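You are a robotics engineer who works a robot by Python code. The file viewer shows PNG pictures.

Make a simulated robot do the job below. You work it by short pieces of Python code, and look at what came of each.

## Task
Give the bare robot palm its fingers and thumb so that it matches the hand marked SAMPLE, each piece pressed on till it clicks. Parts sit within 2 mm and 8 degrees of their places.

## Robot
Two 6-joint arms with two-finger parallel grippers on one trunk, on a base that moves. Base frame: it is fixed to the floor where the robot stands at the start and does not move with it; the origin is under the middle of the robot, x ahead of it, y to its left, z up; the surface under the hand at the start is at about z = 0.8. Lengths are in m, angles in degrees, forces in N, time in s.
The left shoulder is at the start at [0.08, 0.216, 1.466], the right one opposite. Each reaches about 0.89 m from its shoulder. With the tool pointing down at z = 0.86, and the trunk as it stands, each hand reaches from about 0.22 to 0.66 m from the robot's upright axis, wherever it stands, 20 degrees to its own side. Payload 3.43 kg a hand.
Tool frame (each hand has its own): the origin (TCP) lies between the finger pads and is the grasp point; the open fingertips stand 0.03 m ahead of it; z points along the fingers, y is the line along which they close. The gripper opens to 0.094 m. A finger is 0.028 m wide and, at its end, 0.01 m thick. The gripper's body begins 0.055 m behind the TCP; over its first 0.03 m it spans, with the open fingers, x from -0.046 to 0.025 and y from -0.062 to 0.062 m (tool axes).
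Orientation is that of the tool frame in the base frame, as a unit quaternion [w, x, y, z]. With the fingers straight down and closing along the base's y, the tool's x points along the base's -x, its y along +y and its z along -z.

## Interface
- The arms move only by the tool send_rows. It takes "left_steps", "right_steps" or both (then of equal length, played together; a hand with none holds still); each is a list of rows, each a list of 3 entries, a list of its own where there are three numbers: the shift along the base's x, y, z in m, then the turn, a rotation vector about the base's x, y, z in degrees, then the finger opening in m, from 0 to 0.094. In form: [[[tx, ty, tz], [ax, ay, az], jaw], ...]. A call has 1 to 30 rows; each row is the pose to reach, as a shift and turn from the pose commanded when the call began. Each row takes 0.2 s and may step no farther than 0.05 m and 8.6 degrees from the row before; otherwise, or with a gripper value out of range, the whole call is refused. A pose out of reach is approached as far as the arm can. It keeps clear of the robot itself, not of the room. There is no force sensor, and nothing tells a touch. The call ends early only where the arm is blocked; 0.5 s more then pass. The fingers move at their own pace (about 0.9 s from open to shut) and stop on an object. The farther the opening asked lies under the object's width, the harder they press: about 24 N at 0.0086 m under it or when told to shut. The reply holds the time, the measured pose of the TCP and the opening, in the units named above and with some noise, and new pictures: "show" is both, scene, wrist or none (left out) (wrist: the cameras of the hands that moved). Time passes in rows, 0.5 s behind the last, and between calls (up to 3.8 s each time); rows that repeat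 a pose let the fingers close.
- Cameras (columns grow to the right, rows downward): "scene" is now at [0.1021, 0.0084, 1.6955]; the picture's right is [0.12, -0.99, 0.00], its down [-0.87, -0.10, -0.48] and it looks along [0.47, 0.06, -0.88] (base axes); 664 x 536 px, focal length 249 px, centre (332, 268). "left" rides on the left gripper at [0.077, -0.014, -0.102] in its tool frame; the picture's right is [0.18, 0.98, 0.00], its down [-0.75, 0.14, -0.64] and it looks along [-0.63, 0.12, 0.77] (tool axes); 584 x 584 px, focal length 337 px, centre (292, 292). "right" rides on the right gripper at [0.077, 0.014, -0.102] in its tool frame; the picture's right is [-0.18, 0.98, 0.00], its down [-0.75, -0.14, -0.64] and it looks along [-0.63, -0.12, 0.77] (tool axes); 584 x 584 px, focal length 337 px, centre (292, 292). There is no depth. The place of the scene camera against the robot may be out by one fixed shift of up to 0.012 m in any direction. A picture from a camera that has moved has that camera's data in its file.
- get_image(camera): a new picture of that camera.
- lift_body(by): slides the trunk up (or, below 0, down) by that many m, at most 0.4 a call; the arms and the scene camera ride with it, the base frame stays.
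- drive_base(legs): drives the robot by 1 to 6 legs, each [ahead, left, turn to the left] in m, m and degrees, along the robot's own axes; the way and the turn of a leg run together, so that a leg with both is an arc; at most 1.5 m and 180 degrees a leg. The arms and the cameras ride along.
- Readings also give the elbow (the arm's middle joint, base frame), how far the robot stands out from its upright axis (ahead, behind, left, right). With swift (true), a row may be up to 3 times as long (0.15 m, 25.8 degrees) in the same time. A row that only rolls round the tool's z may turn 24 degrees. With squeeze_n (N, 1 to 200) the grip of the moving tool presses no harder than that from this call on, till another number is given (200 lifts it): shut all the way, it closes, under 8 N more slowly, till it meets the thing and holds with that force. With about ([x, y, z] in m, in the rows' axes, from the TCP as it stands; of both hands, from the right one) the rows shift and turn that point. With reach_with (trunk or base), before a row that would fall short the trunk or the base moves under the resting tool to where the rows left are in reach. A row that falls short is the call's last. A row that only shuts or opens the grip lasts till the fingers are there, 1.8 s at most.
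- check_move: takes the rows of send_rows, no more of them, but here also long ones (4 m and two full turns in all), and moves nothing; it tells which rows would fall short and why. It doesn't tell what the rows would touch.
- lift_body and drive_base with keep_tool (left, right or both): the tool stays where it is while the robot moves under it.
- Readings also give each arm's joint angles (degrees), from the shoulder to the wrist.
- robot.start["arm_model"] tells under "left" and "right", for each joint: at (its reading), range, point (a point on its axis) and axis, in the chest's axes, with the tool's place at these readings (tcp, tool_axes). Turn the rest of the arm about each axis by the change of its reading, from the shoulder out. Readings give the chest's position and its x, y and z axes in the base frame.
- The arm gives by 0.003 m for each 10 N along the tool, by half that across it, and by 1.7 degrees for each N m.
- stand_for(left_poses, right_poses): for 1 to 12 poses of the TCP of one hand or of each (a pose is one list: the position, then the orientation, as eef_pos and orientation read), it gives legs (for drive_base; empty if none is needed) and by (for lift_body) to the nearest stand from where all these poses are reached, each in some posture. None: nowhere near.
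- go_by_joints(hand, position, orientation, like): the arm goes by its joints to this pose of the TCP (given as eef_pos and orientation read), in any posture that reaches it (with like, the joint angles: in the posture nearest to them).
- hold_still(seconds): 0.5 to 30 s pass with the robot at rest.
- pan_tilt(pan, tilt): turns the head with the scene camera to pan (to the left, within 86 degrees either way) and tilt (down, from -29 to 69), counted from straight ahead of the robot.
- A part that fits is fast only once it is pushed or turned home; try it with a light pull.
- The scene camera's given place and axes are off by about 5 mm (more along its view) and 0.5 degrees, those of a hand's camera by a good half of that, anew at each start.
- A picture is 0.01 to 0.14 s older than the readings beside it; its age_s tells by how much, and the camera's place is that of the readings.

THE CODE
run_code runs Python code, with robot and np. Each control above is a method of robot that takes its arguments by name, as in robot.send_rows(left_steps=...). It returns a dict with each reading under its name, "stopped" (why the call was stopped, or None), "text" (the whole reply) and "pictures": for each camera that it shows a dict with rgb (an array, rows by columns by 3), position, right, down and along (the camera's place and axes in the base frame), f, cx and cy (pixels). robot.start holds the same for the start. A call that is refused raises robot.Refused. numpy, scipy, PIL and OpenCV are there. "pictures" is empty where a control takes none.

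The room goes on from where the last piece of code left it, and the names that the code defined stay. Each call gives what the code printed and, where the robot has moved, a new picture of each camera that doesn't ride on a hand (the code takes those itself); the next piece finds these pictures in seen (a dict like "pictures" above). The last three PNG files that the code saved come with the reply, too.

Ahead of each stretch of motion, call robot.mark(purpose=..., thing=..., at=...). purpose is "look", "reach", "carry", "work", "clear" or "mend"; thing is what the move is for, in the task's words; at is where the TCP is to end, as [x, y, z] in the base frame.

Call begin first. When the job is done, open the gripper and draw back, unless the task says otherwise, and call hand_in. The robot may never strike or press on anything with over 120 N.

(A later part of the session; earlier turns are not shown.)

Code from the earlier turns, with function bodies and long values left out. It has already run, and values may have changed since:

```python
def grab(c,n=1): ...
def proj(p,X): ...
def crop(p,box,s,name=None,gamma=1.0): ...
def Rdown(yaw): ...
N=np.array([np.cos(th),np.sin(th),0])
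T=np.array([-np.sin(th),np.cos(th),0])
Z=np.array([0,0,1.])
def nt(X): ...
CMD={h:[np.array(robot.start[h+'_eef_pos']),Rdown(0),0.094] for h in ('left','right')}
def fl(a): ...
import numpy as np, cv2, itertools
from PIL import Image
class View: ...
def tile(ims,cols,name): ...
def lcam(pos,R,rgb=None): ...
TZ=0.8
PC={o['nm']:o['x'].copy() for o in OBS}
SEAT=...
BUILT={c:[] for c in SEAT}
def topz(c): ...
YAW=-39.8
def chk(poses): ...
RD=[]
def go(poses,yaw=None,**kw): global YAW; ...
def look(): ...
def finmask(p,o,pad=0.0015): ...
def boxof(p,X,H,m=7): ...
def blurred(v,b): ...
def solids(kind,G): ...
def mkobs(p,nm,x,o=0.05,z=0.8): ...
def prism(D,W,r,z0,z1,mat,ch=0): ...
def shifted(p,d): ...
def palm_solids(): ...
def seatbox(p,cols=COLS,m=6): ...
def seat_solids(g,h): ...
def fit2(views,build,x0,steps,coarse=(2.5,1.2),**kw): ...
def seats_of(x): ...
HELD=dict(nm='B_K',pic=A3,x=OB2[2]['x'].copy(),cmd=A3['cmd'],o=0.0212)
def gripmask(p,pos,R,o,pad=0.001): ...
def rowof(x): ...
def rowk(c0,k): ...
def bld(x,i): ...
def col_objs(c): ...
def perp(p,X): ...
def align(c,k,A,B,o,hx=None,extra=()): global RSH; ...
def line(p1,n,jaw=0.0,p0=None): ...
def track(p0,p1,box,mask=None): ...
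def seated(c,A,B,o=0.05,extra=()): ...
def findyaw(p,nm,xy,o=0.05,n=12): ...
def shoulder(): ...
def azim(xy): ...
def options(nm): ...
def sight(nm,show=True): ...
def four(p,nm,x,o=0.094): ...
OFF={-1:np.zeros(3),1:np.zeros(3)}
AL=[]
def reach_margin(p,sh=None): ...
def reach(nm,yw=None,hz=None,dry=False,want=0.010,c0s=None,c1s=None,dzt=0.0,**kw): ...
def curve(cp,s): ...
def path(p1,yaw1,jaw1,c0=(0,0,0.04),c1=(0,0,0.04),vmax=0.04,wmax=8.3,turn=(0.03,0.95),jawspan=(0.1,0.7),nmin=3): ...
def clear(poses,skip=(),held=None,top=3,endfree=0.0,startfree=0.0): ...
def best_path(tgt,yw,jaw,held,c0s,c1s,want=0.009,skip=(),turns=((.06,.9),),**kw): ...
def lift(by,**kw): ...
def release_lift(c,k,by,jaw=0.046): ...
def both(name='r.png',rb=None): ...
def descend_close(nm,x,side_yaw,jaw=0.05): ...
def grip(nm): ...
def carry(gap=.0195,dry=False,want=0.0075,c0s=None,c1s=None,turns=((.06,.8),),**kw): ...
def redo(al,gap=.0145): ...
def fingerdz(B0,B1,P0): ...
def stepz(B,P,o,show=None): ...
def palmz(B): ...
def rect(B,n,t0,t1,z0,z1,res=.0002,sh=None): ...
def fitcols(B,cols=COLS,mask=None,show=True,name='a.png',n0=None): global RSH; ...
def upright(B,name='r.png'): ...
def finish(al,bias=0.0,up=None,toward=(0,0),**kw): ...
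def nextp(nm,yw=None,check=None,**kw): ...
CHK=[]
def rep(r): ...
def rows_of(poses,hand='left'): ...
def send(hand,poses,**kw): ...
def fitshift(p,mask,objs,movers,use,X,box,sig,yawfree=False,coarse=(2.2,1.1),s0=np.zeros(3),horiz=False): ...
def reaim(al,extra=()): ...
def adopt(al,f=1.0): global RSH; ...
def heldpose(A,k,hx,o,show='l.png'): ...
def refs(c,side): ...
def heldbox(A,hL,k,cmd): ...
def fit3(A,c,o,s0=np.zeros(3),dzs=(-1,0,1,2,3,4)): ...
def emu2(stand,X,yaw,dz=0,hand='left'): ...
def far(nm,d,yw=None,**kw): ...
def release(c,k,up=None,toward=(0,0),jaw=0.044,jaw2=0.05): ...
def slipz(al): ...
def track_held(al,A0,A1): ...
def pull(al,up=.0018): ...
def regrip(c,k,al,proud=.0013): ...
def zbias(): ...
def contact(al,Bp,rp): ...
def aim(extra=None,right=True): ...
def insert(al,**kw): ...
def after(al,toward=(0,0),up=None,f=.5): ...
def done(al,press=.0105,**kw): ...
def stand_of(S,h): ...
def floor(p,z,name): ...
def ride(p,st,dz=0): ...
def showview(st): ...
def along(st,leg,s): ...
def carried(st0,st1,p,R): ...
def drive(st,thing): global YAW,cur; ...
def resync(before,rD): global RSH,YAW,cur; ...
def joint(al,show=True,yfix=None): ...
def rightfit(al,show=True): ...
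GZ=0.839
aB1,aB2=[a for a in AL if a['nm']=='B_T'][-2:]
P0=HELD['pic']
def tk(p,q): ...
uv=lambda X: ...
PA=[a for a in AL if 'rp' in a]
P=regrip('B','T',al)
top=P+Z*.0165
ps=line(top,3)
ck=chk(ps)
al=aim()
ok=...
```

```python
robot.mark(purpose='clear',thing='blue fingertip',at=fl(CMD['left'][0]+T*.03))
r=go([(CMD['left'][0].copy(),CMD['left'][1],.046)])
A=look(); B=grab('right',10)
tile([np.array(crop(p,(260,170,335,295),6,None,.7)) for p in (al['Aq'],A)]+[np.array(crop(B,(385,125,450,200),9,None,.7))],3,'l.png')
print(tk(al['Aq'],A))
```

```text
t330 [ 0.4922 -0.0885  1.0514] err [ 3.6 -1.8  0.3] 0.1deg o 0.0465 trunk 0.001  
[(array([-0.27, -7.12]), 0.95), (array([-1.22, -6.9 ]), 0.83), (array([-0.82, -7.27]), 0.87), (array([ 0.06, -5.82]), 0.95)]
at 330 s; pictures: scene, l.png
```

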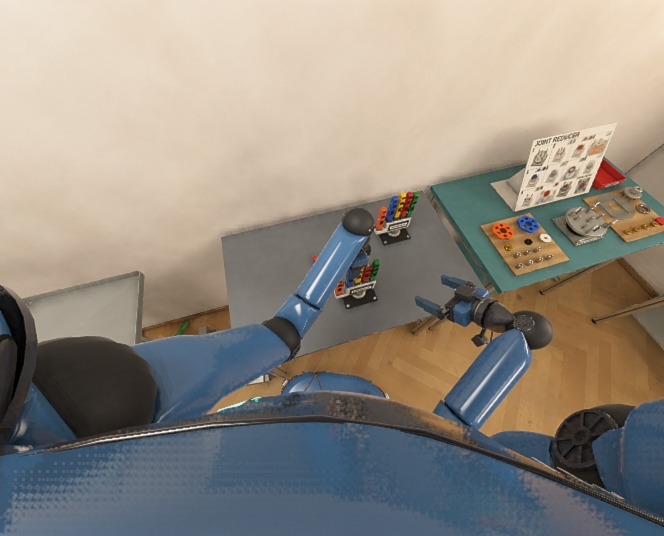

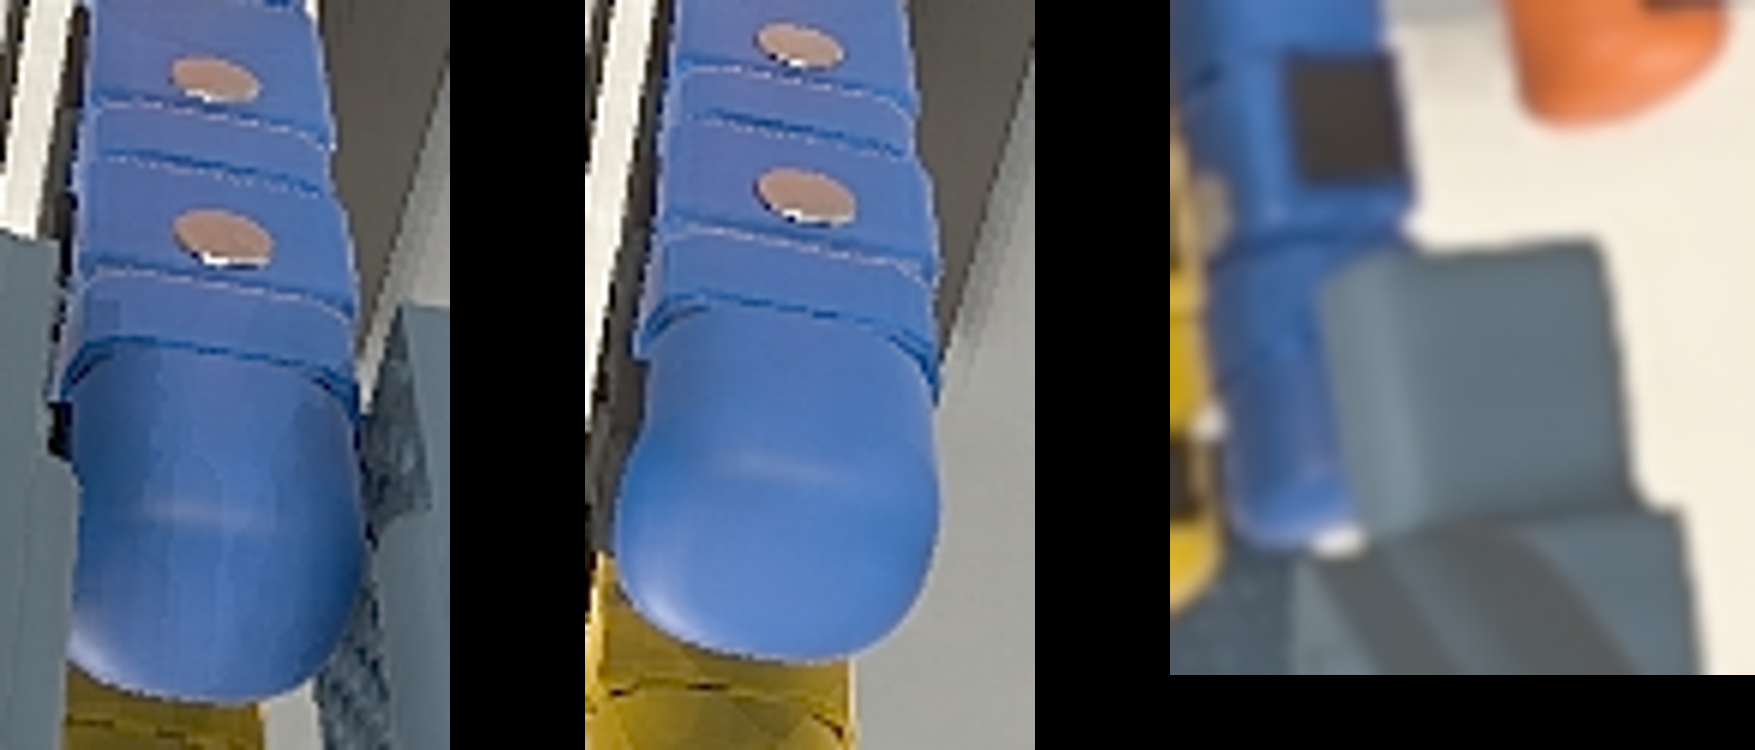

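```python
A=look(); A['rgb']=grab('left',8)['rgb']; Aopen=A
def leftfit(A,c,o,show='l.png'):
    """column's place in the tool frame and the top piece's height, from the left camera"""
    objs=col_objs(c); n=len(objs); top=np.r_[SEAT[c][:2],topz(c)]
    Q=np.array([top+a*N+b*T+z*Z for a in (-.0125,.0125) for b in (-.011,.011) for z in (-.075,0)]); uv=proj(A,Q)
    v=View(A,np.r_[uv.min(0)-6,uv.max(0)+6],mask=finmask(A,o))
    bl=lambda x,i:[(S,q+N*x[0]+T*x[1]+Z*(x[2]+(x[3] if j==n-1 else 0)),R) for j,(S,q,R) in enumerate(objs)]
    x,sd,cc=fit2([v],bl,np.zeros(4),[1.5e-4,1.5e-4,3e-4,3e-4],coarse=(1.5,),iters=10,use=[n-3,n-2,n-1],band=2,step=9,prior=[1,1,.001,1])
    cp,yw=A['cmd']; print('shift',(x*1e3).round(2),'in tool',(Rdown(yw).inv().apply(top+N*x[0]+T*x[1]-cp)*1e3).round(2)[:2],'cost %.2f'%cc)
    if show: tile([v.outline(bl(x,0),5,gamma=.7)],1,show)
    return x
BUILT['B'].append('T')
for nm_,p,o in (('regrip1',P0,.0223),('regrip2',HELD['pic'],.0223),('press3',al['Ap'],.0223),('pull3',al['Aq'],.0223),('open',A,.0465)):
    q=dict(p)
    if nm_=='press3': q=lcam(al['Ps'],Rdown(YAW),p['rgb']); q['cmd']=(al['Ps'],YAW)
    print(nm_,end=' '); leftfit(q,'B',o)
B=grab('right',12); o=fitcols(B,'B',show=False)
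Image.fromarray(rect(B,.4917,-.075,.075,.955,1.055,res=.00012)).save('r.png')
BUILT['B'].pop()
```

```text
regrip1 shift [-0.03  1.13  2.08  0.5 ] in tool [-0.64 -0.17] cost 0.50
regrip2 shift [ 0.    1.57  3.48 -0.29] in tool [0.44 0.28] cost 0.50
press3 shift [-0.06  0.78  4.2  -1.07] in tool [ 1.14 -0.42] cost 0.53
pull3 shift [ 0.03  0.82  7.51 -5.67] in tool [ 1.18 -0.34] cost 0.48
open shift [-0.48  2.68  4.55 -0.39] in tool [ 3.05 -0.82] cost 0.47
B dz mm [ 0.34 -0.09  0.36  0.95] dt -0.43 cost 0.27
at 330 s; pictures: l.png, r.png
```

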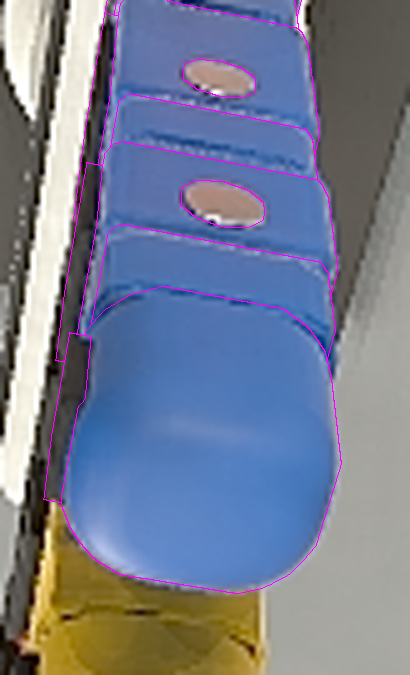

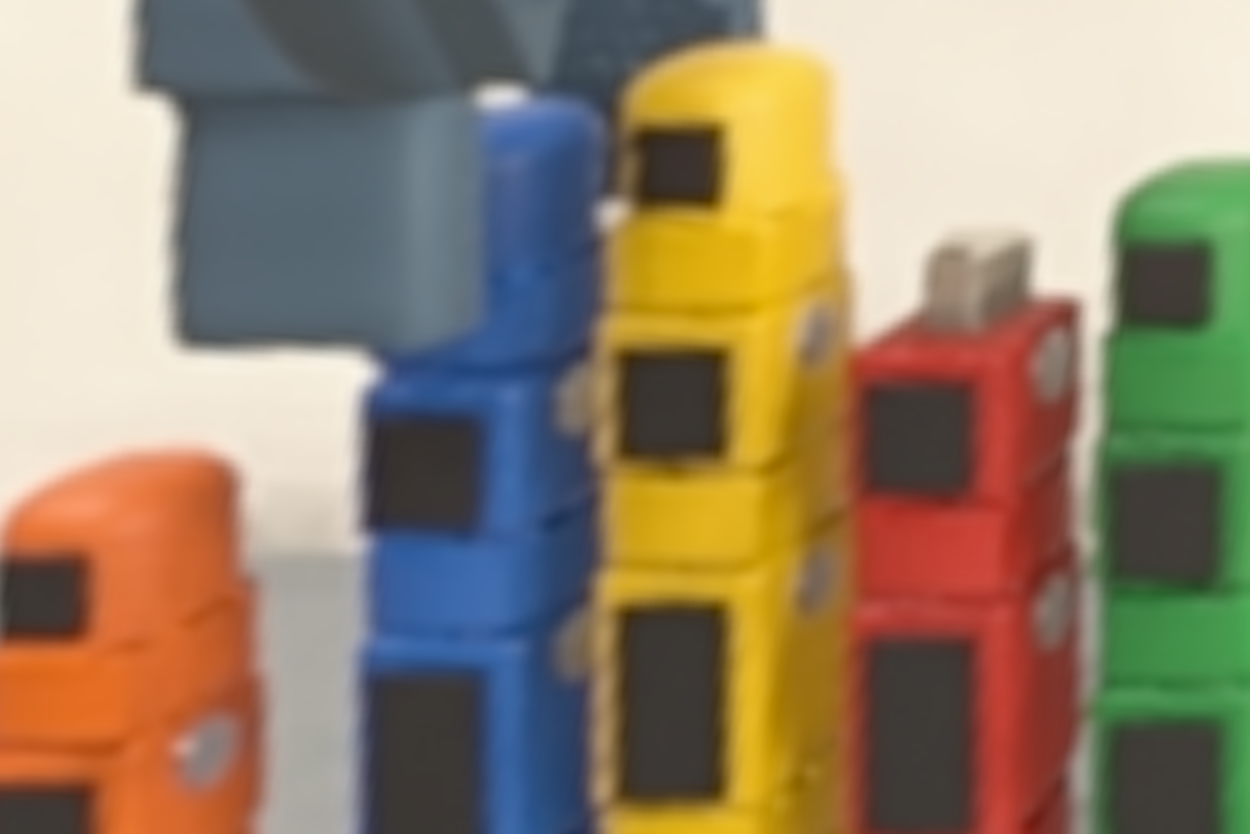

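```python
ims=[np.array(crop(p,(385,125,450,200),9,None,.7)) for p in (al['Bp'],B)]; tile(ims,2,'l.png')
al3=al
P=np.r_[(CMD['left'][0]-N*.0008+T*.0004)[:2],1.0498]
robot.mark(purpose='mend',thing='grip blue fingertip again and lift it clear, as it did not click',at=fl(P+Z*.0165))
r=go([(P,CMD['left'][1],.046),(P,CMD['left'][1],0.0)]); HELD.update(o=r['left_opening'],pic=look()); HELD['hx']=np.array([-.0003,.00077,.039]); Bre=grab('right',6)
r=go(line(P+Z*.0165,3))
al=aim(); Image.open('a.png').save('r.png'); print(rightfit(al))
```

```text
t332 [ 0.4916 -0.0879  1.0498] err [ 2.4 -1.9  0. ] 0.2deg o 0.0227 trunk 0.001  
t333 [ 0.4916 -0.0879  1.0663] err [2.3 0.2 1.4] 0.2deg o 0.0225 trunk 0.001  
held in tool [-0.54  0.97 39.  ] yaw 0.7 target shift [ 0.56 -0.06  0.  ] relL [ -0.     0.41 -16.61] rel [  0.19  -0.46 -18.34] lam 1.73 res 1.12 cost [0.44 0.58 0.35 0.52]
right camera: lam 1.14, rel T -1.17 (left camera with this lam: -0.16) cost 0.63
(np.float64(0.0011358899600820828), np.float64(-0.001170449824633883), np.float64(-0.00016057543583607972))
at 333 s; pictures: scene, l.png, r.png, a.png
```

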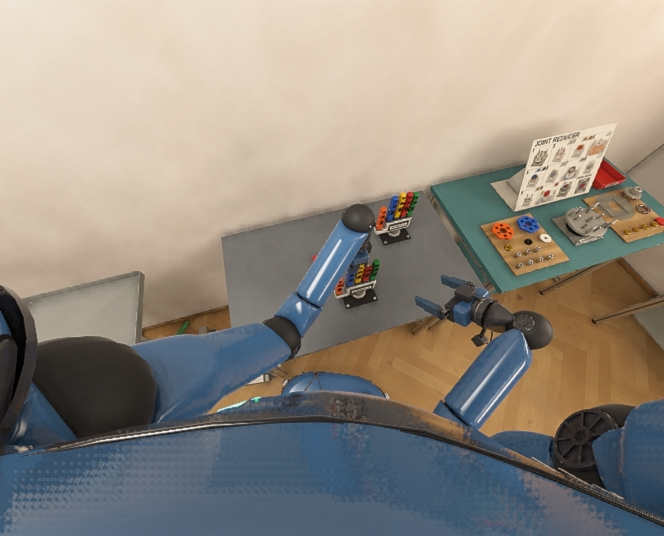

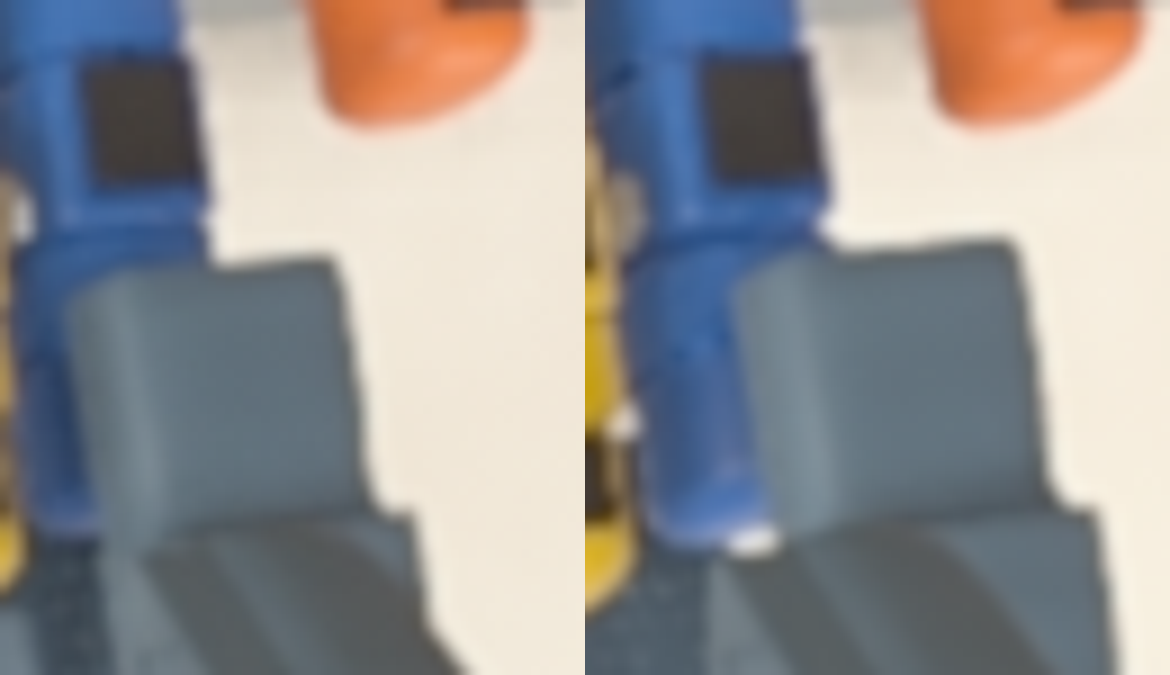

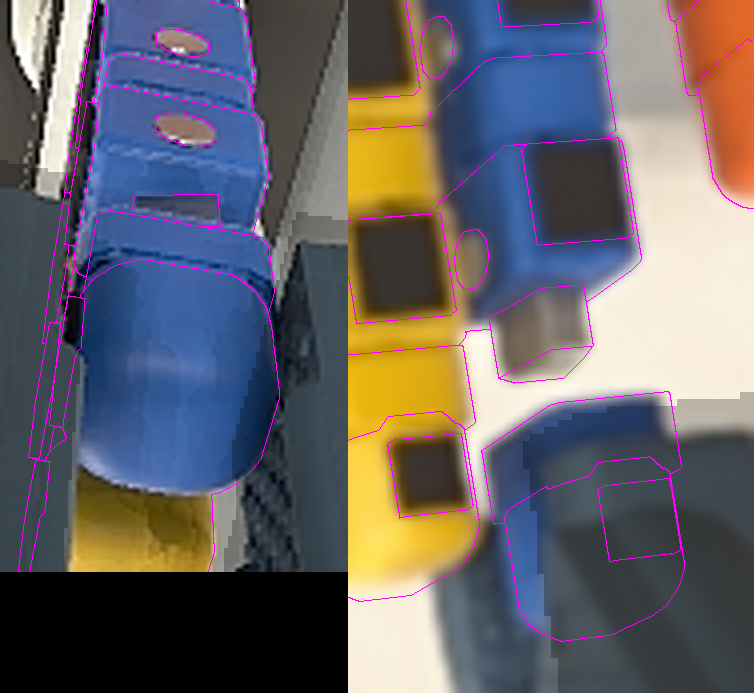

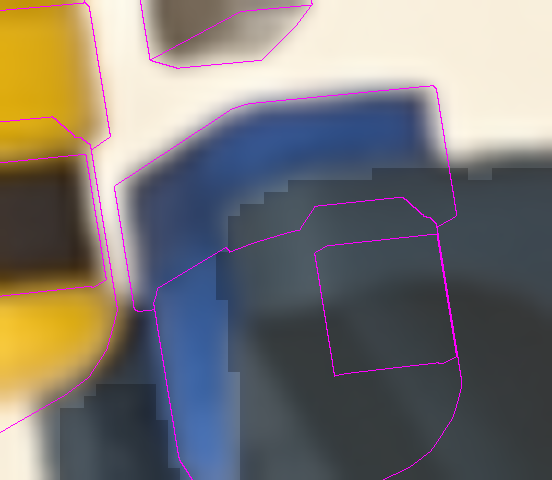

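```python
A_=al['A']; dL=al['tL']-A_['position']; dL/=-dL[2]; al['lam']=.0014; al['res']=0
rel=al['relL']+dL*al['lam']; al['relL']=al['relL']-rel*[1,1,0]
ok=insert(al,press=.012,dyaw=0.); print(ok, RD[-1][3].round(2))
assert abs(al['gz'])<2.8
ok=pull(al,.0013); Bq=grab('right',6); print(ok,RD[-1][3].round(2))
robot.mark(purpose='clear',thing='blue fingertip',at=fl(CMD['left'][0]+T*.03))
r=go([(CMD['left'][0].copy(),CMD['left'][1],.046)])
A=look(); B=grab('right',10)
tile([np.array(crop(p,(385,125,450,200),9,None,.7)) for p in (al['Bp'],Bq,B)],3,'l.png'); print(tk(al['Aq'],A))
```

```text
using rel [ -0.    -0.   -18.01] turn 0.0
t334 [ 0.4916 -0.0879  1.0363] err [ 1.9 -1.9 11.3] 0.9deg o 0.0226 trunk 0.001  
pressed: reading - seat 0.0 mm, slid 0.7 mm, sideways 1.0 px, q 0.96
True [-0.71 -0.58  0.12]
contact vs aim (mm): camera 0.9 (q 0.98) reading -0.1 -> 0.5
t335 [ 0.4916 -0.0879  1.0493] err [ 4.8 -1.8 -0.6] 0.5deg o 0.0224 trunk 0.001  
pressed by 11.8 mm; pulled: rose 1.1 mm, slid 0.2 mm q 0.99
False [-0.36 -0.29  0.12]
t336 [ 0.4916 -0.0879  1.0493] err [ 2.7 -1.3  0.7] 0.3deg o 0.0463 trunk 0.001  
[(array([ 2.33, -0.39]), 0.95), (array([ 1.82, -0.73]), 0.85), (array([ 1.99, -1.87]), 0.89), (array([2.63, 0.98]), 0.93)]
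at 336 s; pictures: scene, l.png
```

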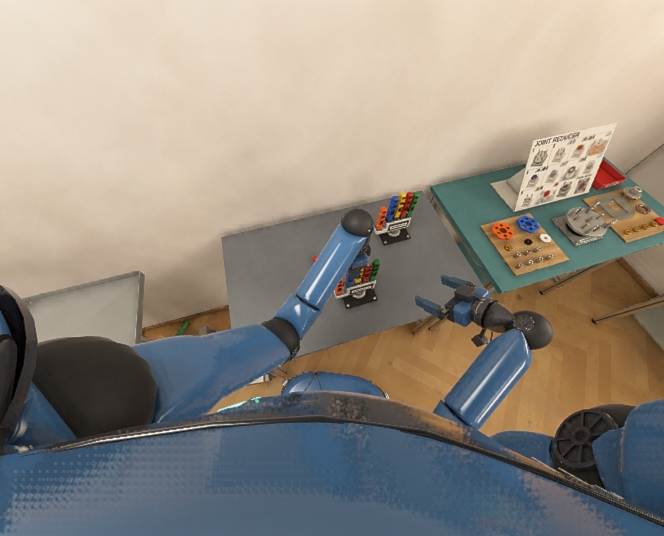

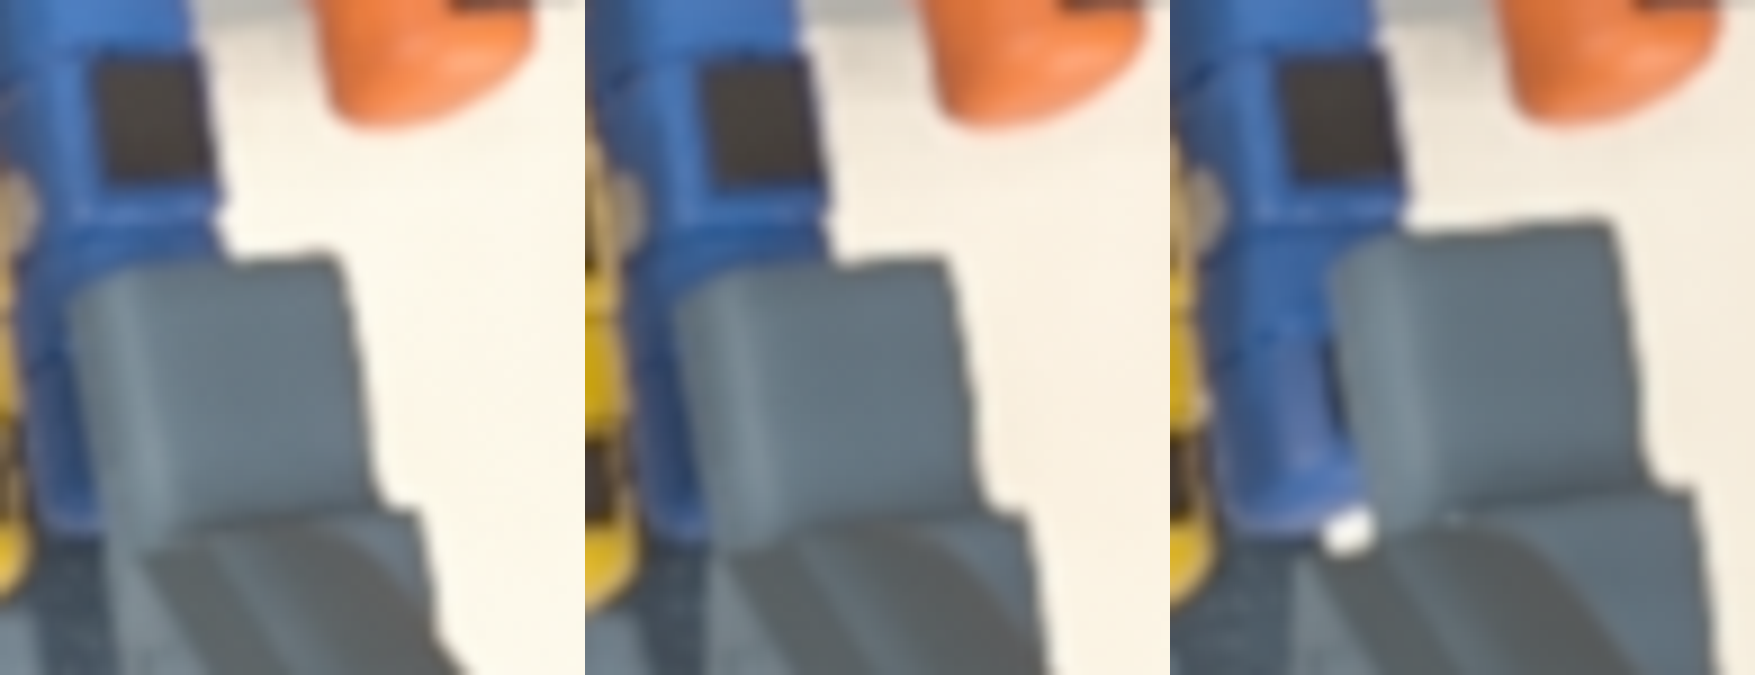

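```python
BUILT['B'].append('T')
print([(d,round(reach_margin(np.r_[PC['R_T'][:2]+[.004,-.002],GZ+d]),4)) for d in (.06,.07,.08,.09)])
kw=dict(c0s=[[T*a,T*(a+.005)+N*.03-Z*h2] for a in (.04,.05,.06) for h2 in (.0,.008)],c1s=[-N*.05+Z*.06,-N*.03+Z*.08])
reach('R_T',dzt=.075,dry=True,want=.009,**kw)
```

```text
[(0.06, np.float64(-0.0045)), (0.07, np.float64(0.0014)), (0.08, np.float64(0.0071)), (0.09, np.float64(0.0128))]
[(179, -1, -94.7, -51, 7, 172), (375, 1, 85.3, 129, 187, -188)]
10 [('colB', (0.008, 'fin-1', 1)), ('colO', (0.0106, 'tip-1', 3)), ('colY', (0.0134, 'fin-1', 0)), ('colR', (0.041, 'tip-1', 0))] every row is in reach | grasp: every row is in reach margin 0.008
NOT MOVED
at 336 s; pictures: scene
```

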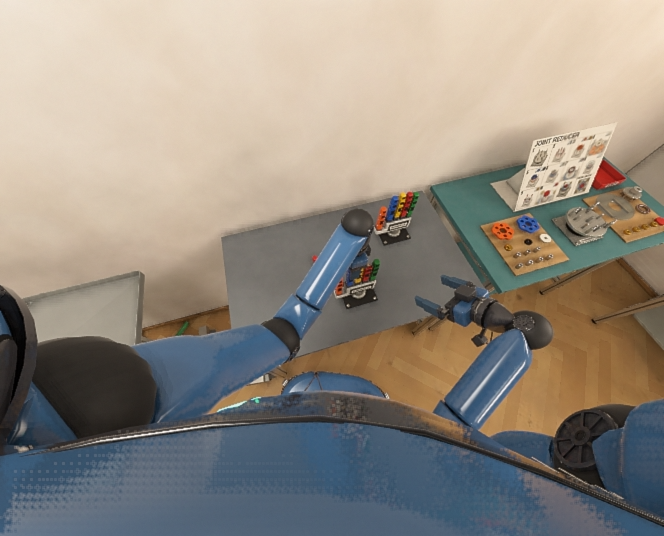

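```python
kw=dict(c0s=[[T*a+Z*h,T*(a+.008)+N*.02+Z*h,T*(a+.012)+N*.09-Z*.01] for a in (.035,.045) for h in (.0,.002)],c1s=[-N*.03+Z*.06])
reach('R_T',dzt=.08,dry=True,want=.0095,**kw)
ok=far('R_T',.08,want=.0095,**kw); print(ok)
```

```text
[(179, -1, -94.7, -51, 7, 172), (375, 1, 85.3, 129, 187, -188)]
10 [('colB', (0.007, 'fin-1', 1)), ('colY', (0.0133, 'fin-1', 0)), ('colO', (0.0159, 'tip-1', 3)), ('colR', (0.0409, 'tip-1', 0))] every row is in reach | grasp: every row is in reach margin 0.011
NOT MOVED
[(179, -1, -94.7, -51, 7, 172), (375, 1, 85.3, 129, 187, -188)]
10 [('colB', (0.007, 'fin-1', 1)), ('colY', (0.0133, 'fin-1', 0)), ('colO', (0.0159, 'tip-1', 3)), ('colR', (0.0409, 'tip-1', 0))] every row is in reach | grasp: every row is in reach margin 0.011
t338 [ 0.6941 -0.05    0.9496] err [ 1.8  0.6 -1.3] 0.2deg o 0.0504 trunk 0.001  
R_T [ 0.6944 -0.0514 -5.5872] moved [ 0.3 -1.4 -0.9] cost 0.34
t340 [ 0.6941 -0.05    0.8696] err [ 3.1  0.6 -0.8] 0.3deg o 0.0504 trunk 0.081  
R_T [ 0.6941 -0.0519 -5.499 ] moved [-0.3 -0.5  0.1] cost 0.30
True
at 340 s; pictures: scene, l.png
```

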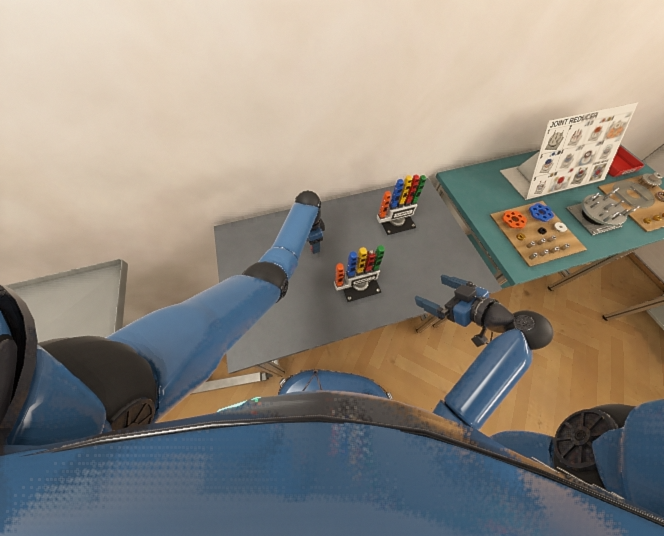

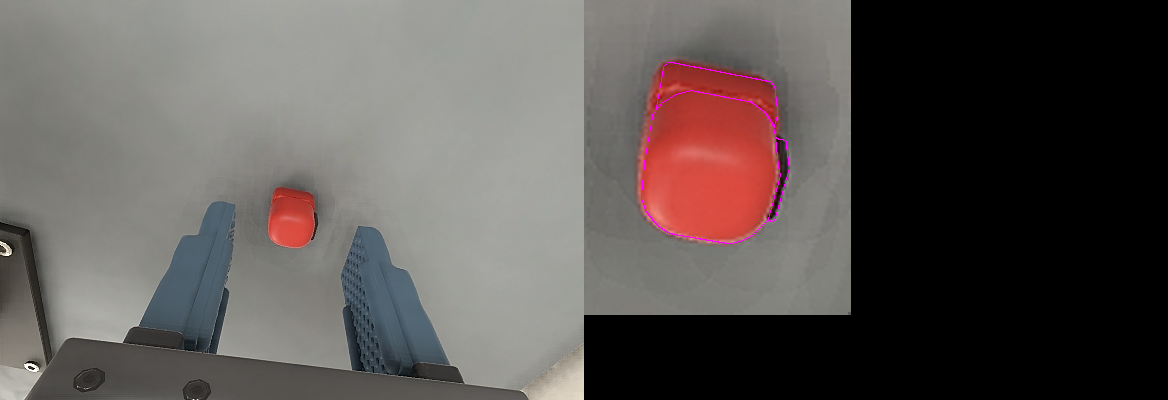

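```python
Bmid=grab('right',10)
x=PC['R_T']; print(chk([(np.r_[x[:2],GZ],Rdown(x[2]-90),.05)]))
grip('R_T'); tile([HELD['v']],1,'l.png')
robot.mark(purpose='carry',thing='red fingertip',at=fl(np.r_[SEAT['R'][:2],topz('R')+GZ-TZ])); r=lift(.08)
B=grab('right',12); CHK.append(B); o=fitcols(B,show=False)
Image.fromarray(rect(B,.4917,-.085,.075,.955,1.055,res=.00012)).save('r.png')
```

```text
every row is in reach
t342 [ 0.6941 -0.0519  0.839 ] err [ 3.7 -0.6 -0.9] 0.3deg o 0.0223 trunk 0.081  
in tool [-0.57  0.33 39.  ] yaw 2.0 cost 0.40
t343 [ 0.6941 -0.0519  0.919 ] err [ 2.5  0.5 -1.8] 0.3deg o 0.0223 trunk 0.001  
G dz mm [-0.63 -0.9  -1.14 -0.49] dt 0.43 cost 0.24
R dz mm [-0.44 -0.43 -0.57] dt 0.05 cost 0.29
Y dz mm [ 0.03 -0.09 -0.23 -0.52] dt -0.28 cost 0.39
B dz mm [ 0.4  -0.16  0.22 -0.08] dt -0.54 cost 0.33
O dz mm [-0.29 -0.19 -0.05 -0.55] dt -0.41 cost 0.39
at 343 s; pictures: scene, l.png, r.png
```

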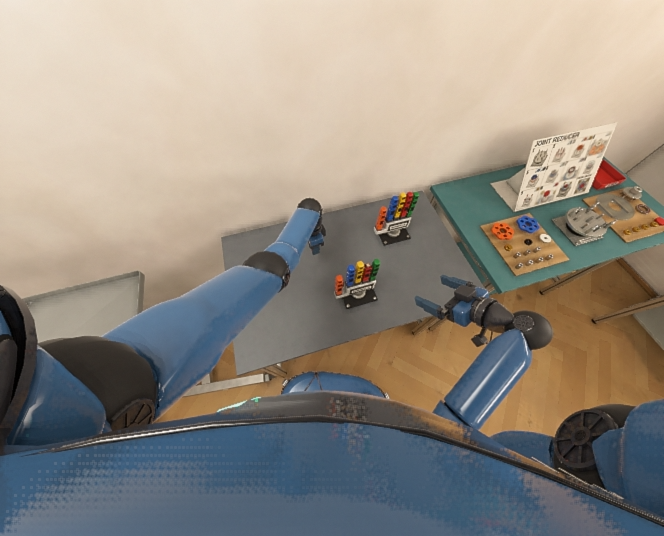

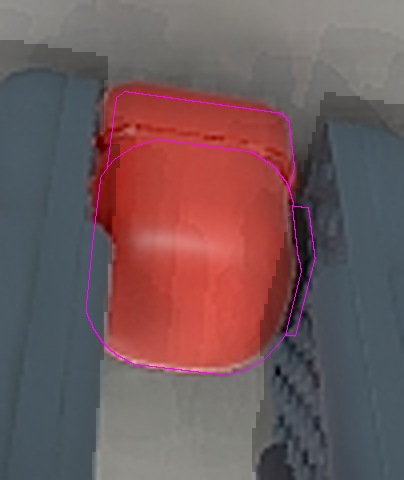

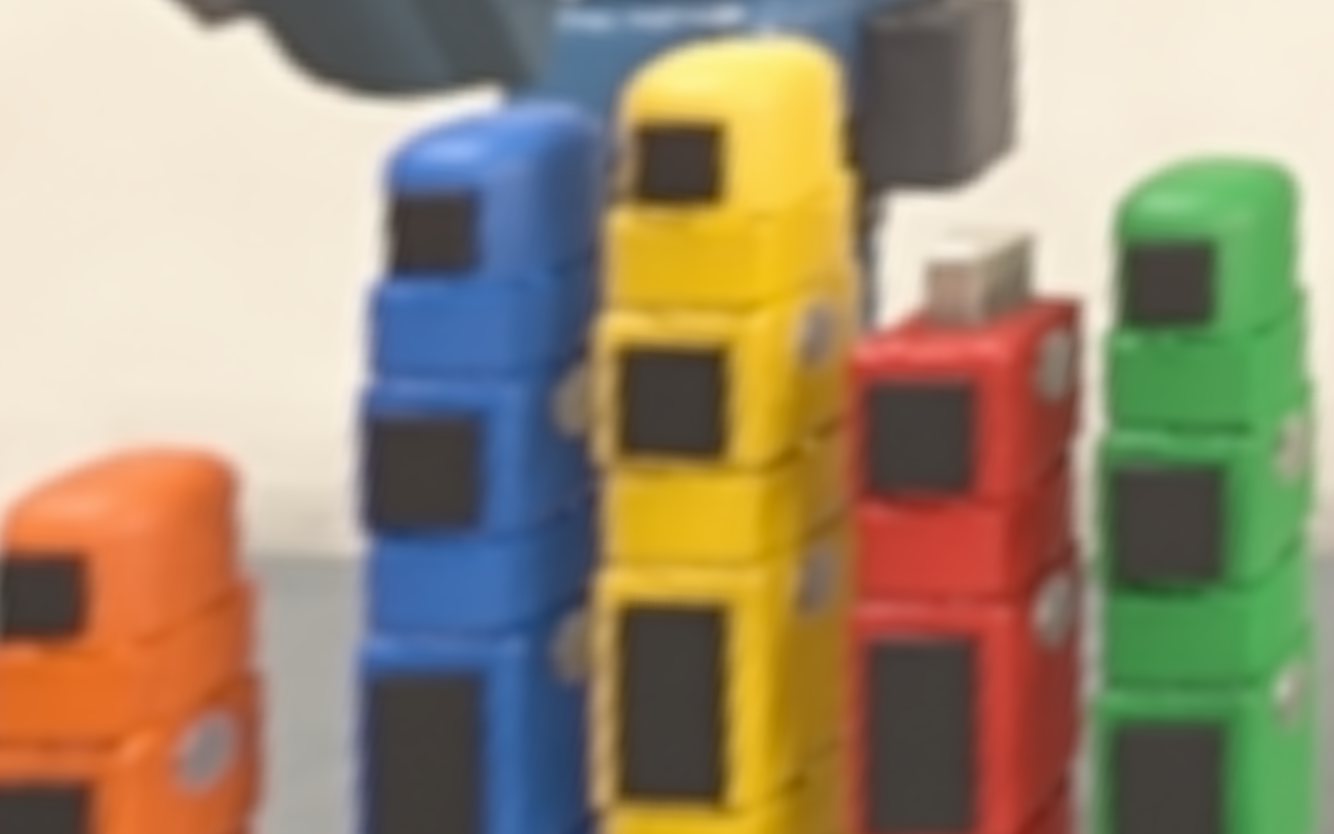

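```python
c1s=[[N*a+T*t_+Z*h,N*a2+Z*h2] for a,t_ in ((.1,0),(.08,0)) for h in (.012,.018) for a2,h2 in ((.0,.016),(.01,.016),(.005,.02))]
HELD['hx']=np.array([0.,-.0003,.039])
r=carry(gap=.017,turns=((.03,.7),),c1s=c1s,want=.0065,c0s=[Z*.08,Z*.12,Z*.15],dry=True)
```

```text
26 [('colY', (0.0038, 'tip1', 24)), ('colG', (0.0084, 'held', 24)), ('colR', (0.012, 'held', 24))] top z 1.085 every row is in reach
NOT MOVED
at 343 s; pictures: scene
```

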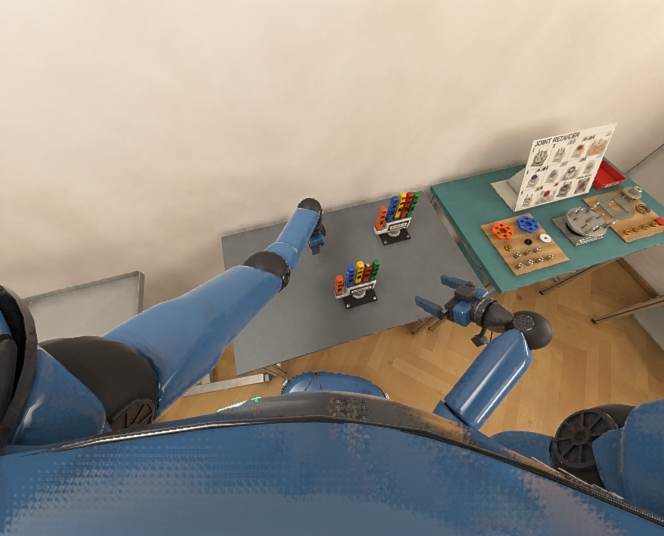

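```python
OFF[-1]=-T*.0015
r=carry(gap=.017,turns=((.03,.7),),c1s=c1s,want=.0052,c0s=[Z*.08,Z*.12,Z*.15])
if r: al=aim(); Image.open('a.png').save('r.png'); print(rightfit(al))
```

```text
26 [('colY', (0.0052, 'tip1', 24)), ('colG', (0.0071, 'held', 24)), ('colR', (0.0122, 'held', 24))] top z 1.086 every row is in reach
t349 [ 0.4785 -0.1467  1.0711] err [0.6 0.1 0.4] 0.2deg o 0.0223 trunk 0.001  
held in tool [ 0.   -0.32 39.  ] yaw -1.9 target shift [ 2.6  -0.65  0.  ] relL [  2.58   0.86 -17.  ] rel [  2.35   2.34 -19.92] lam 2.92 res 0.44 cost [0.49 0.5  0.33 0.62]
right camera: lam 3.39, rel T 2.83 (left camera with this lam: 2.58) cost 0.88
(np.float64(0.0033880723618761243), np.float64(0.0028304665748237964), np.float64(0.002582864327318684))
at 349 s; pictures: scene, r.png, a.png
```

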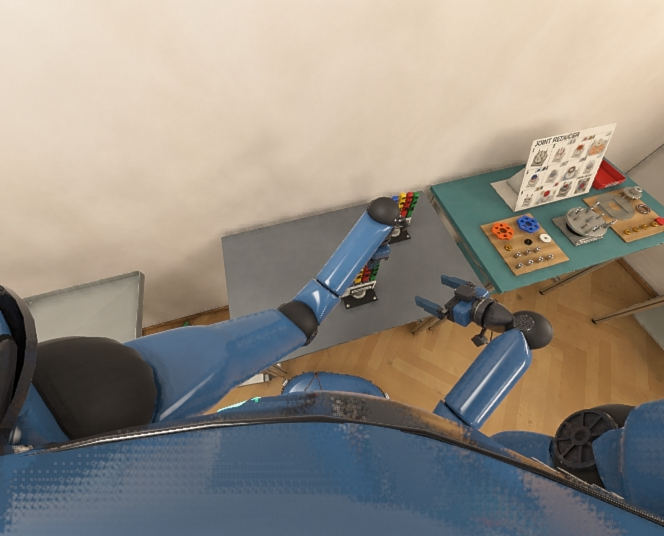

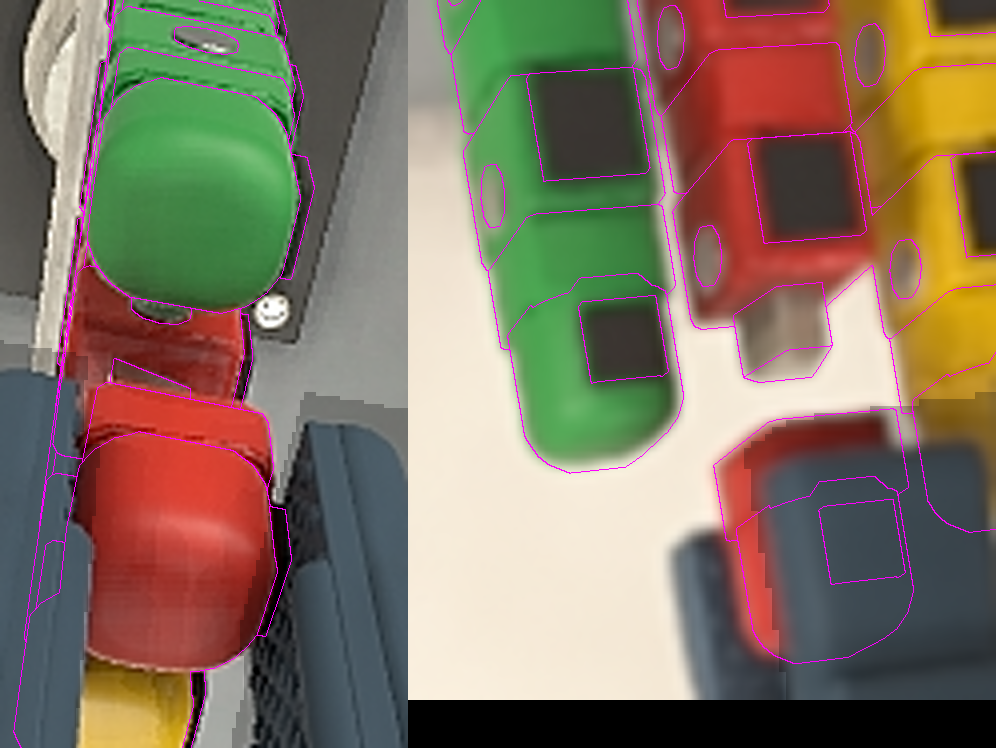

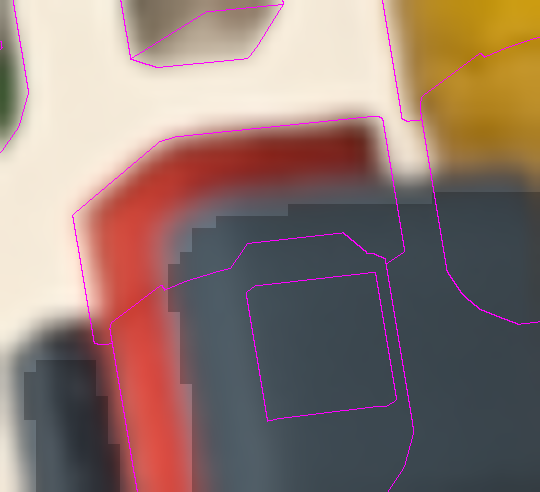

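```python
al['relL']=al['relL']-N*.0004; al['lam']=.0031
ok=insert(al,press=.0115,dyaw=0.); print(ok, RD[-1][3].round(2))
if abs(al['gz'])<3.2 and al['gz']>-3.2:
    ok=pull(al,.0017); Bq=grab('right',6); print(ok,RD[-1][3].round(2))
    tile([np.array(crop(p,(330,130,405,210),8,None,.7)) for p in (al['Bp'],Bq)]+[np.array(crop(al['Aq'],(255,180,335,295),5,None,.7))],3,'l.png')
else: both()
```

```text
using rel [  1.94   2.44 -20.1 ] turn 0.0
t351 [ 0.481  -0.1448  1.0395] err [ 2.1  0.1 10.6] 0.6deg o 0.0227 trunk 0.001  
pressed: reading - seat 0.6 mm, slid 1.6 mm, sideways 3.3 px, q 0.69
False [-0.45 -0.36 -0.09]
contact vs aim (mm): camera 0.5 (q 0.99) reading 1.5 -> 0.9
t352 [ 0.481  -0.1448  1.052 ] err [ 2.6  0.1 -1.9] 0.2deg o 0.0225 trunk 0.001  
pressed by 10.8 mm; pulled: rose 0.0 mm, slid 0.1 mm q 0.99
True [-0.16  0.02 -0.18]
at 352 s; pictures: scene, l.png
```

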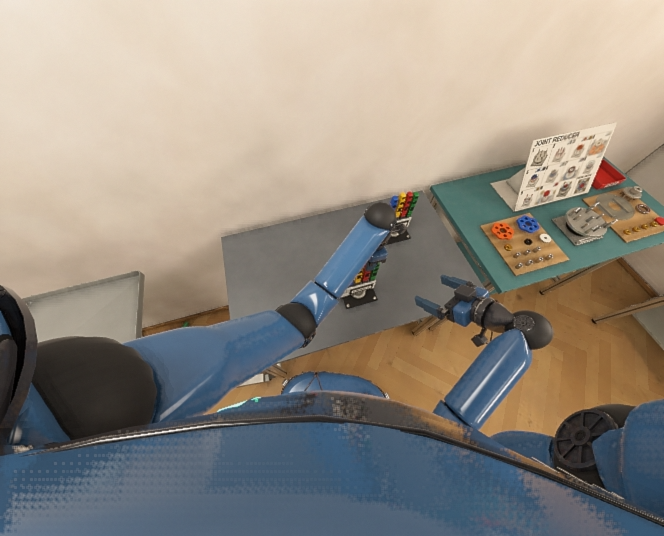

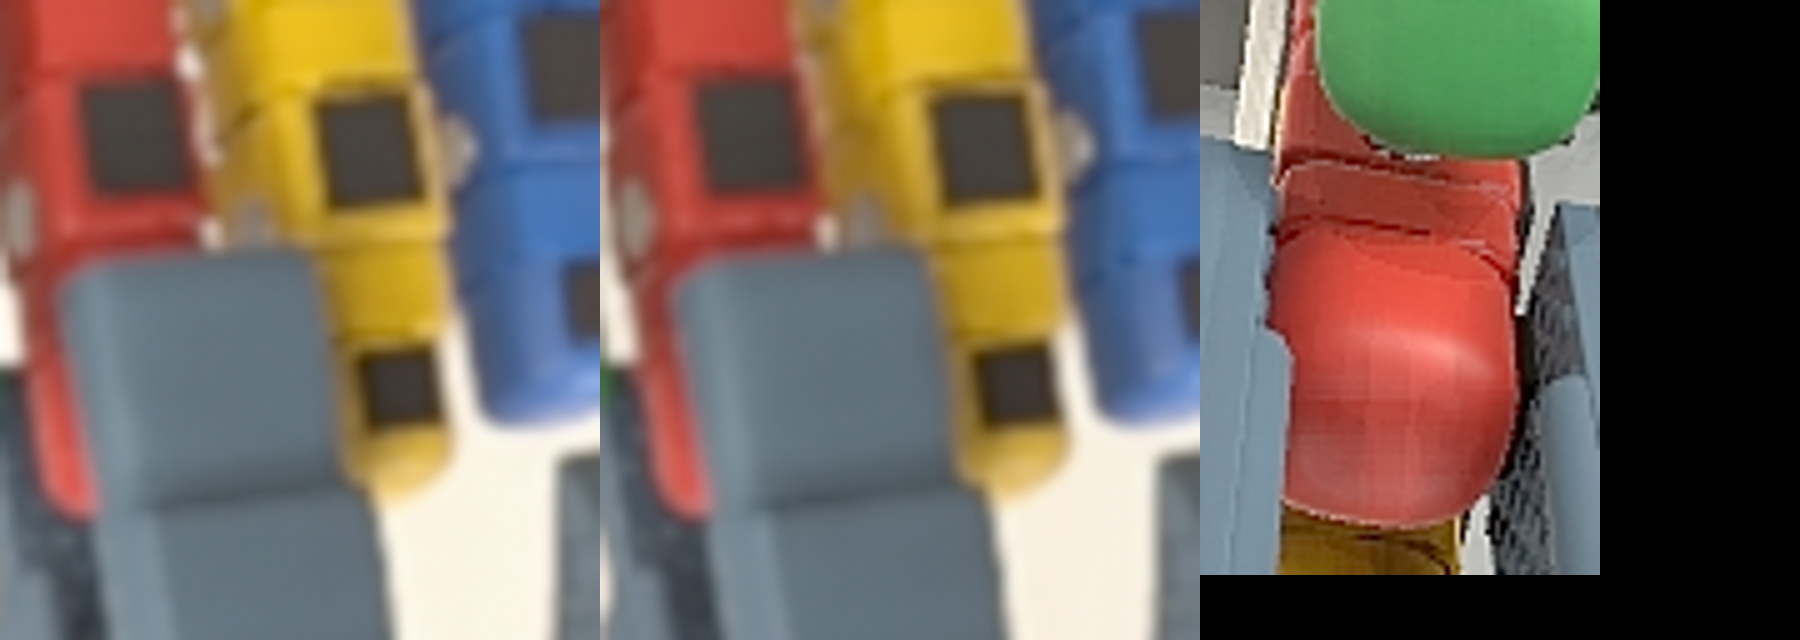

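```python
print(clear([(CMD['left'][0].copy(),CMD['left'][1],.046)]))
robot.mark(purpose='clear',thing='red fingertip',at=fl(CMD['left'][0]+Z*.03))
r=go([(CMD['left'][0].copy(),CMD['left'][1],.046)])
A=look(); B=grab('right',10)
tile([np.array(crop(p,(330,130,405,210),8,None,.7)) for p in (Bq,B)]+[np.array(crop(A,(255,180,335,295),5,None,.7))],3,'l.png')
for b in ((338,135,358,157),(333,180,343,199),(366,138,386,160),(372,170,388,187)): print(b,track(Bq,B,b))
```

```text
[('colY', (0.0014, 'fin1', 0)), ('colG', (0.0042, 'fin1', 0)), ('colR', (0.0044, 'tip1', 0))]
t353 [ 0.481  -0.1448  1.052 ] err [ 3.  -0.2 -0.9] 0.4deg o 0.0463 trunk 0.001  
(338, 135, 358, 157) (array([ 0.54869828, -0.5245387 ]), np.float32(0.9724033))
(333, 180, 343, 199) (array([1.16935623, 0.07192913]), np.float32(0.92016864))
(366, 138, 386, 160) (array([ 0.22187293, -0.02937024]), np.float32(0.92334604))
(372, 170, 388, 187) (array([0.68532526, 0.12442053]), np.float32(0.7758516))
at 353 s; pictures: scene, l.png
```

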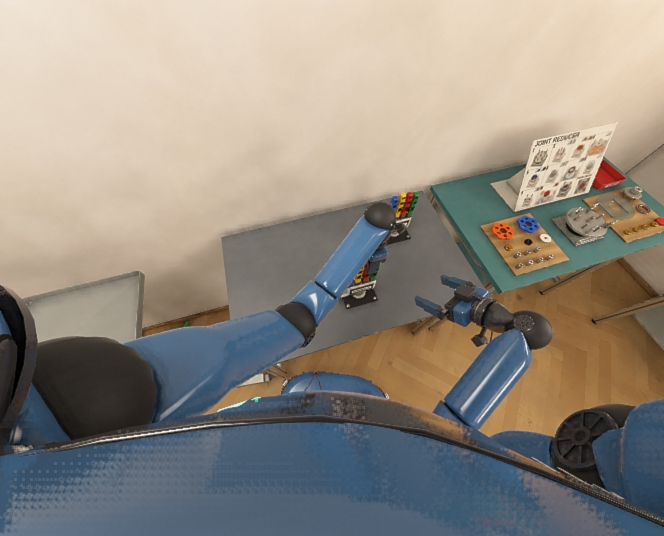

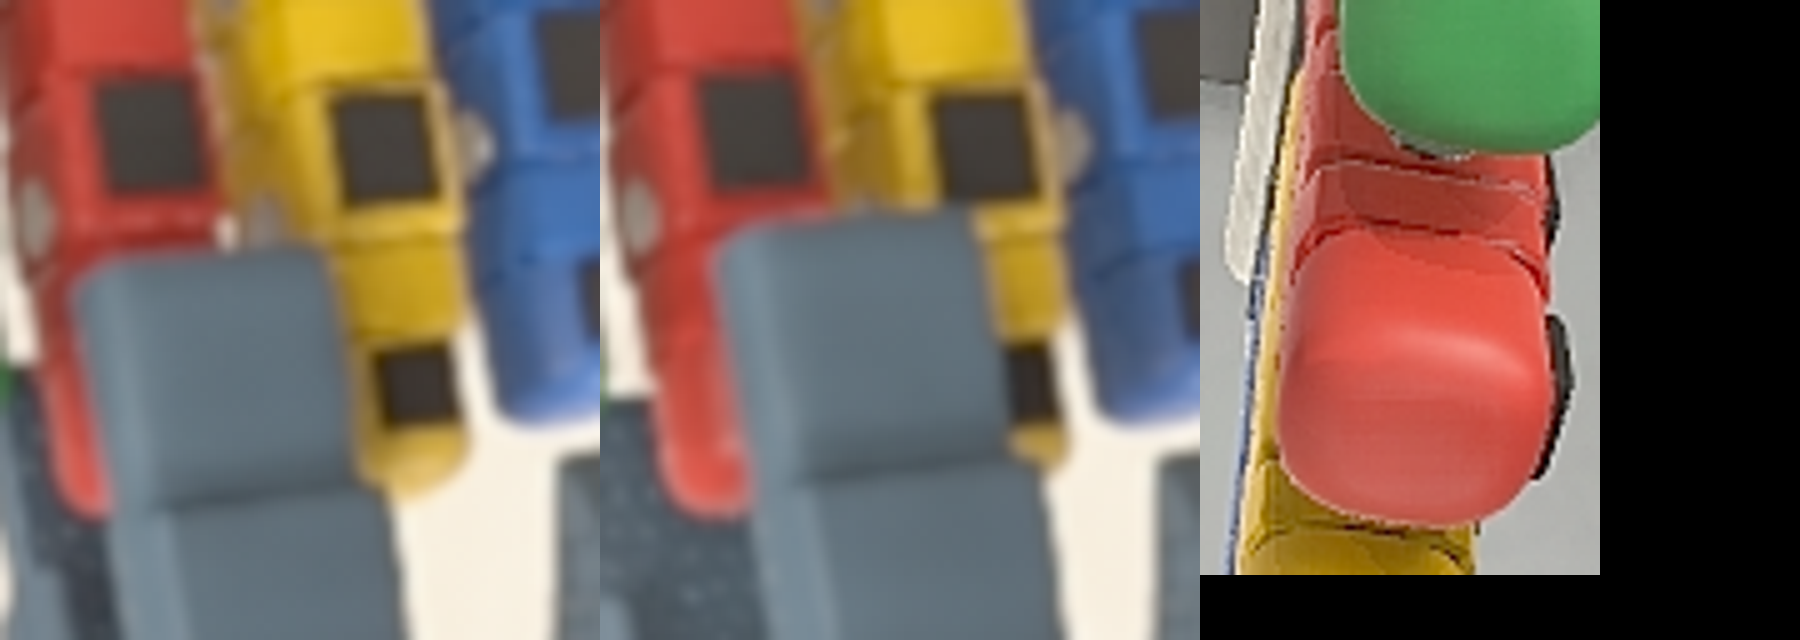

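```python
BUILT['R'].append('T'); OFF[-1]=np.zeros(3)
tgt=np.array([.60,.13,1.04])
c0s=[[Z*h,Z*h2+N*a+T*t_,Z*h3+N*.08+T*.06] for h in (.03,.04) for h2 in (.04,.045) for a,t_ in ((.01,0),(.025,.005)) for h3 in (.03,.04)]
b=best_path(tgt,YAW,.07,None,c0s,[-T*.06-N*.005+Z*.01],want=.0085,jawspan=(.05,.4)); ps=b[1]; ck=chk(ps); print(len(ps),b[2],ck)
print(np.array([np.r_[nt(p[0]),p[2]] for p in ps]).round(3))
```

```text
Traceback (most recent call last):
  File "code180", line 4, in <module>
    b=best_path(tgt,YAW,.07,None,c0s,[-T*.06-N*.005+Z*.01],want=.0085,jawspan=(.05,.4)); ps=b[1]; ck=chk(ps); print(len(ps),b[2],ck)
                                                                                            ~^^^
TypeError: 'NoneType' object is not subscriptable
at 353 s; pictures: none, as the robot has not moved
```

```python
for q in ([.481,-.145,1.085],[.50,-.13,1.085],[.55,-.1,1.08],[.58,0,1.05],[.60,.13,1.03],[.60,.13,1.0]): print(q,round(reach_margin(np.array(q)),4))
tgt=np.array([.62,.08,1.0])
c0s=[[Z*h,Z*h2+N*a+T*t_,Z*h3+N*.1+T*.03] for h in (.03,.04) for h2 in (.04,.046) for a,t_ in ((.01,0),(.025,0)) for h3 in (.02,.035)]
b=best_path(tgt,YAW,.07,None,c0s,[-T*.06+Z*.015],want=.0085,jawspan=(.05,.4)); ps=b[1]; ck=chk(ps); print(len(ps),b[2],ck)
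print(np.array([np.r_[nt(p[0]),p[2]] for p in ps]).round(3))
```

```text
[0.481, -0.145, 1.085] 0.0128
[0.5, -0.13, 1.085] 0.0094
[0.55, -0.1, 1.08] 0.0117
[0.58, 0, 1.05] 0.0115
[0.6, 0.13, 1.03] 0.0133
[0.6, 0.13, 1.0] 0.043
13 [('colY', (0.0077, 'tip1', 1)), ('colR', (0.0079, 'tip1', 1)), ('colG', (0.0097, 'tip1', 0)), ('colB', (0.0162, 'tip1', 5))] every row is in reach
[[ 0.502 -0.037  1.072  0.046]
 [ 0.506 -0.036  1.089  0.05 ]
 [ 0.512 -0.035  1.094  0.053]
 [ 0.531 -0.029  1.095  0.061]
 [ 0.558 -0.014  1.089  0.069]
 [ 0.575  0.01   1.079  0.07 ]
 [ 0.584  0.042  1.065  0.07 ]
 [ 0.588  0.076  1.05   0.07 ]
 [ 0.589  0.11   1.036  0.07 ]
 [ 0.589  0.144  1.023  0.07 ]
 [ 0.588  0.178  1.011  0.07 ]
 [ 0.588  0.202  1.003  0.07 ]
 [ 0.588  0.213  1.     0.07 ]]
at 353 s; pictures: scene
```

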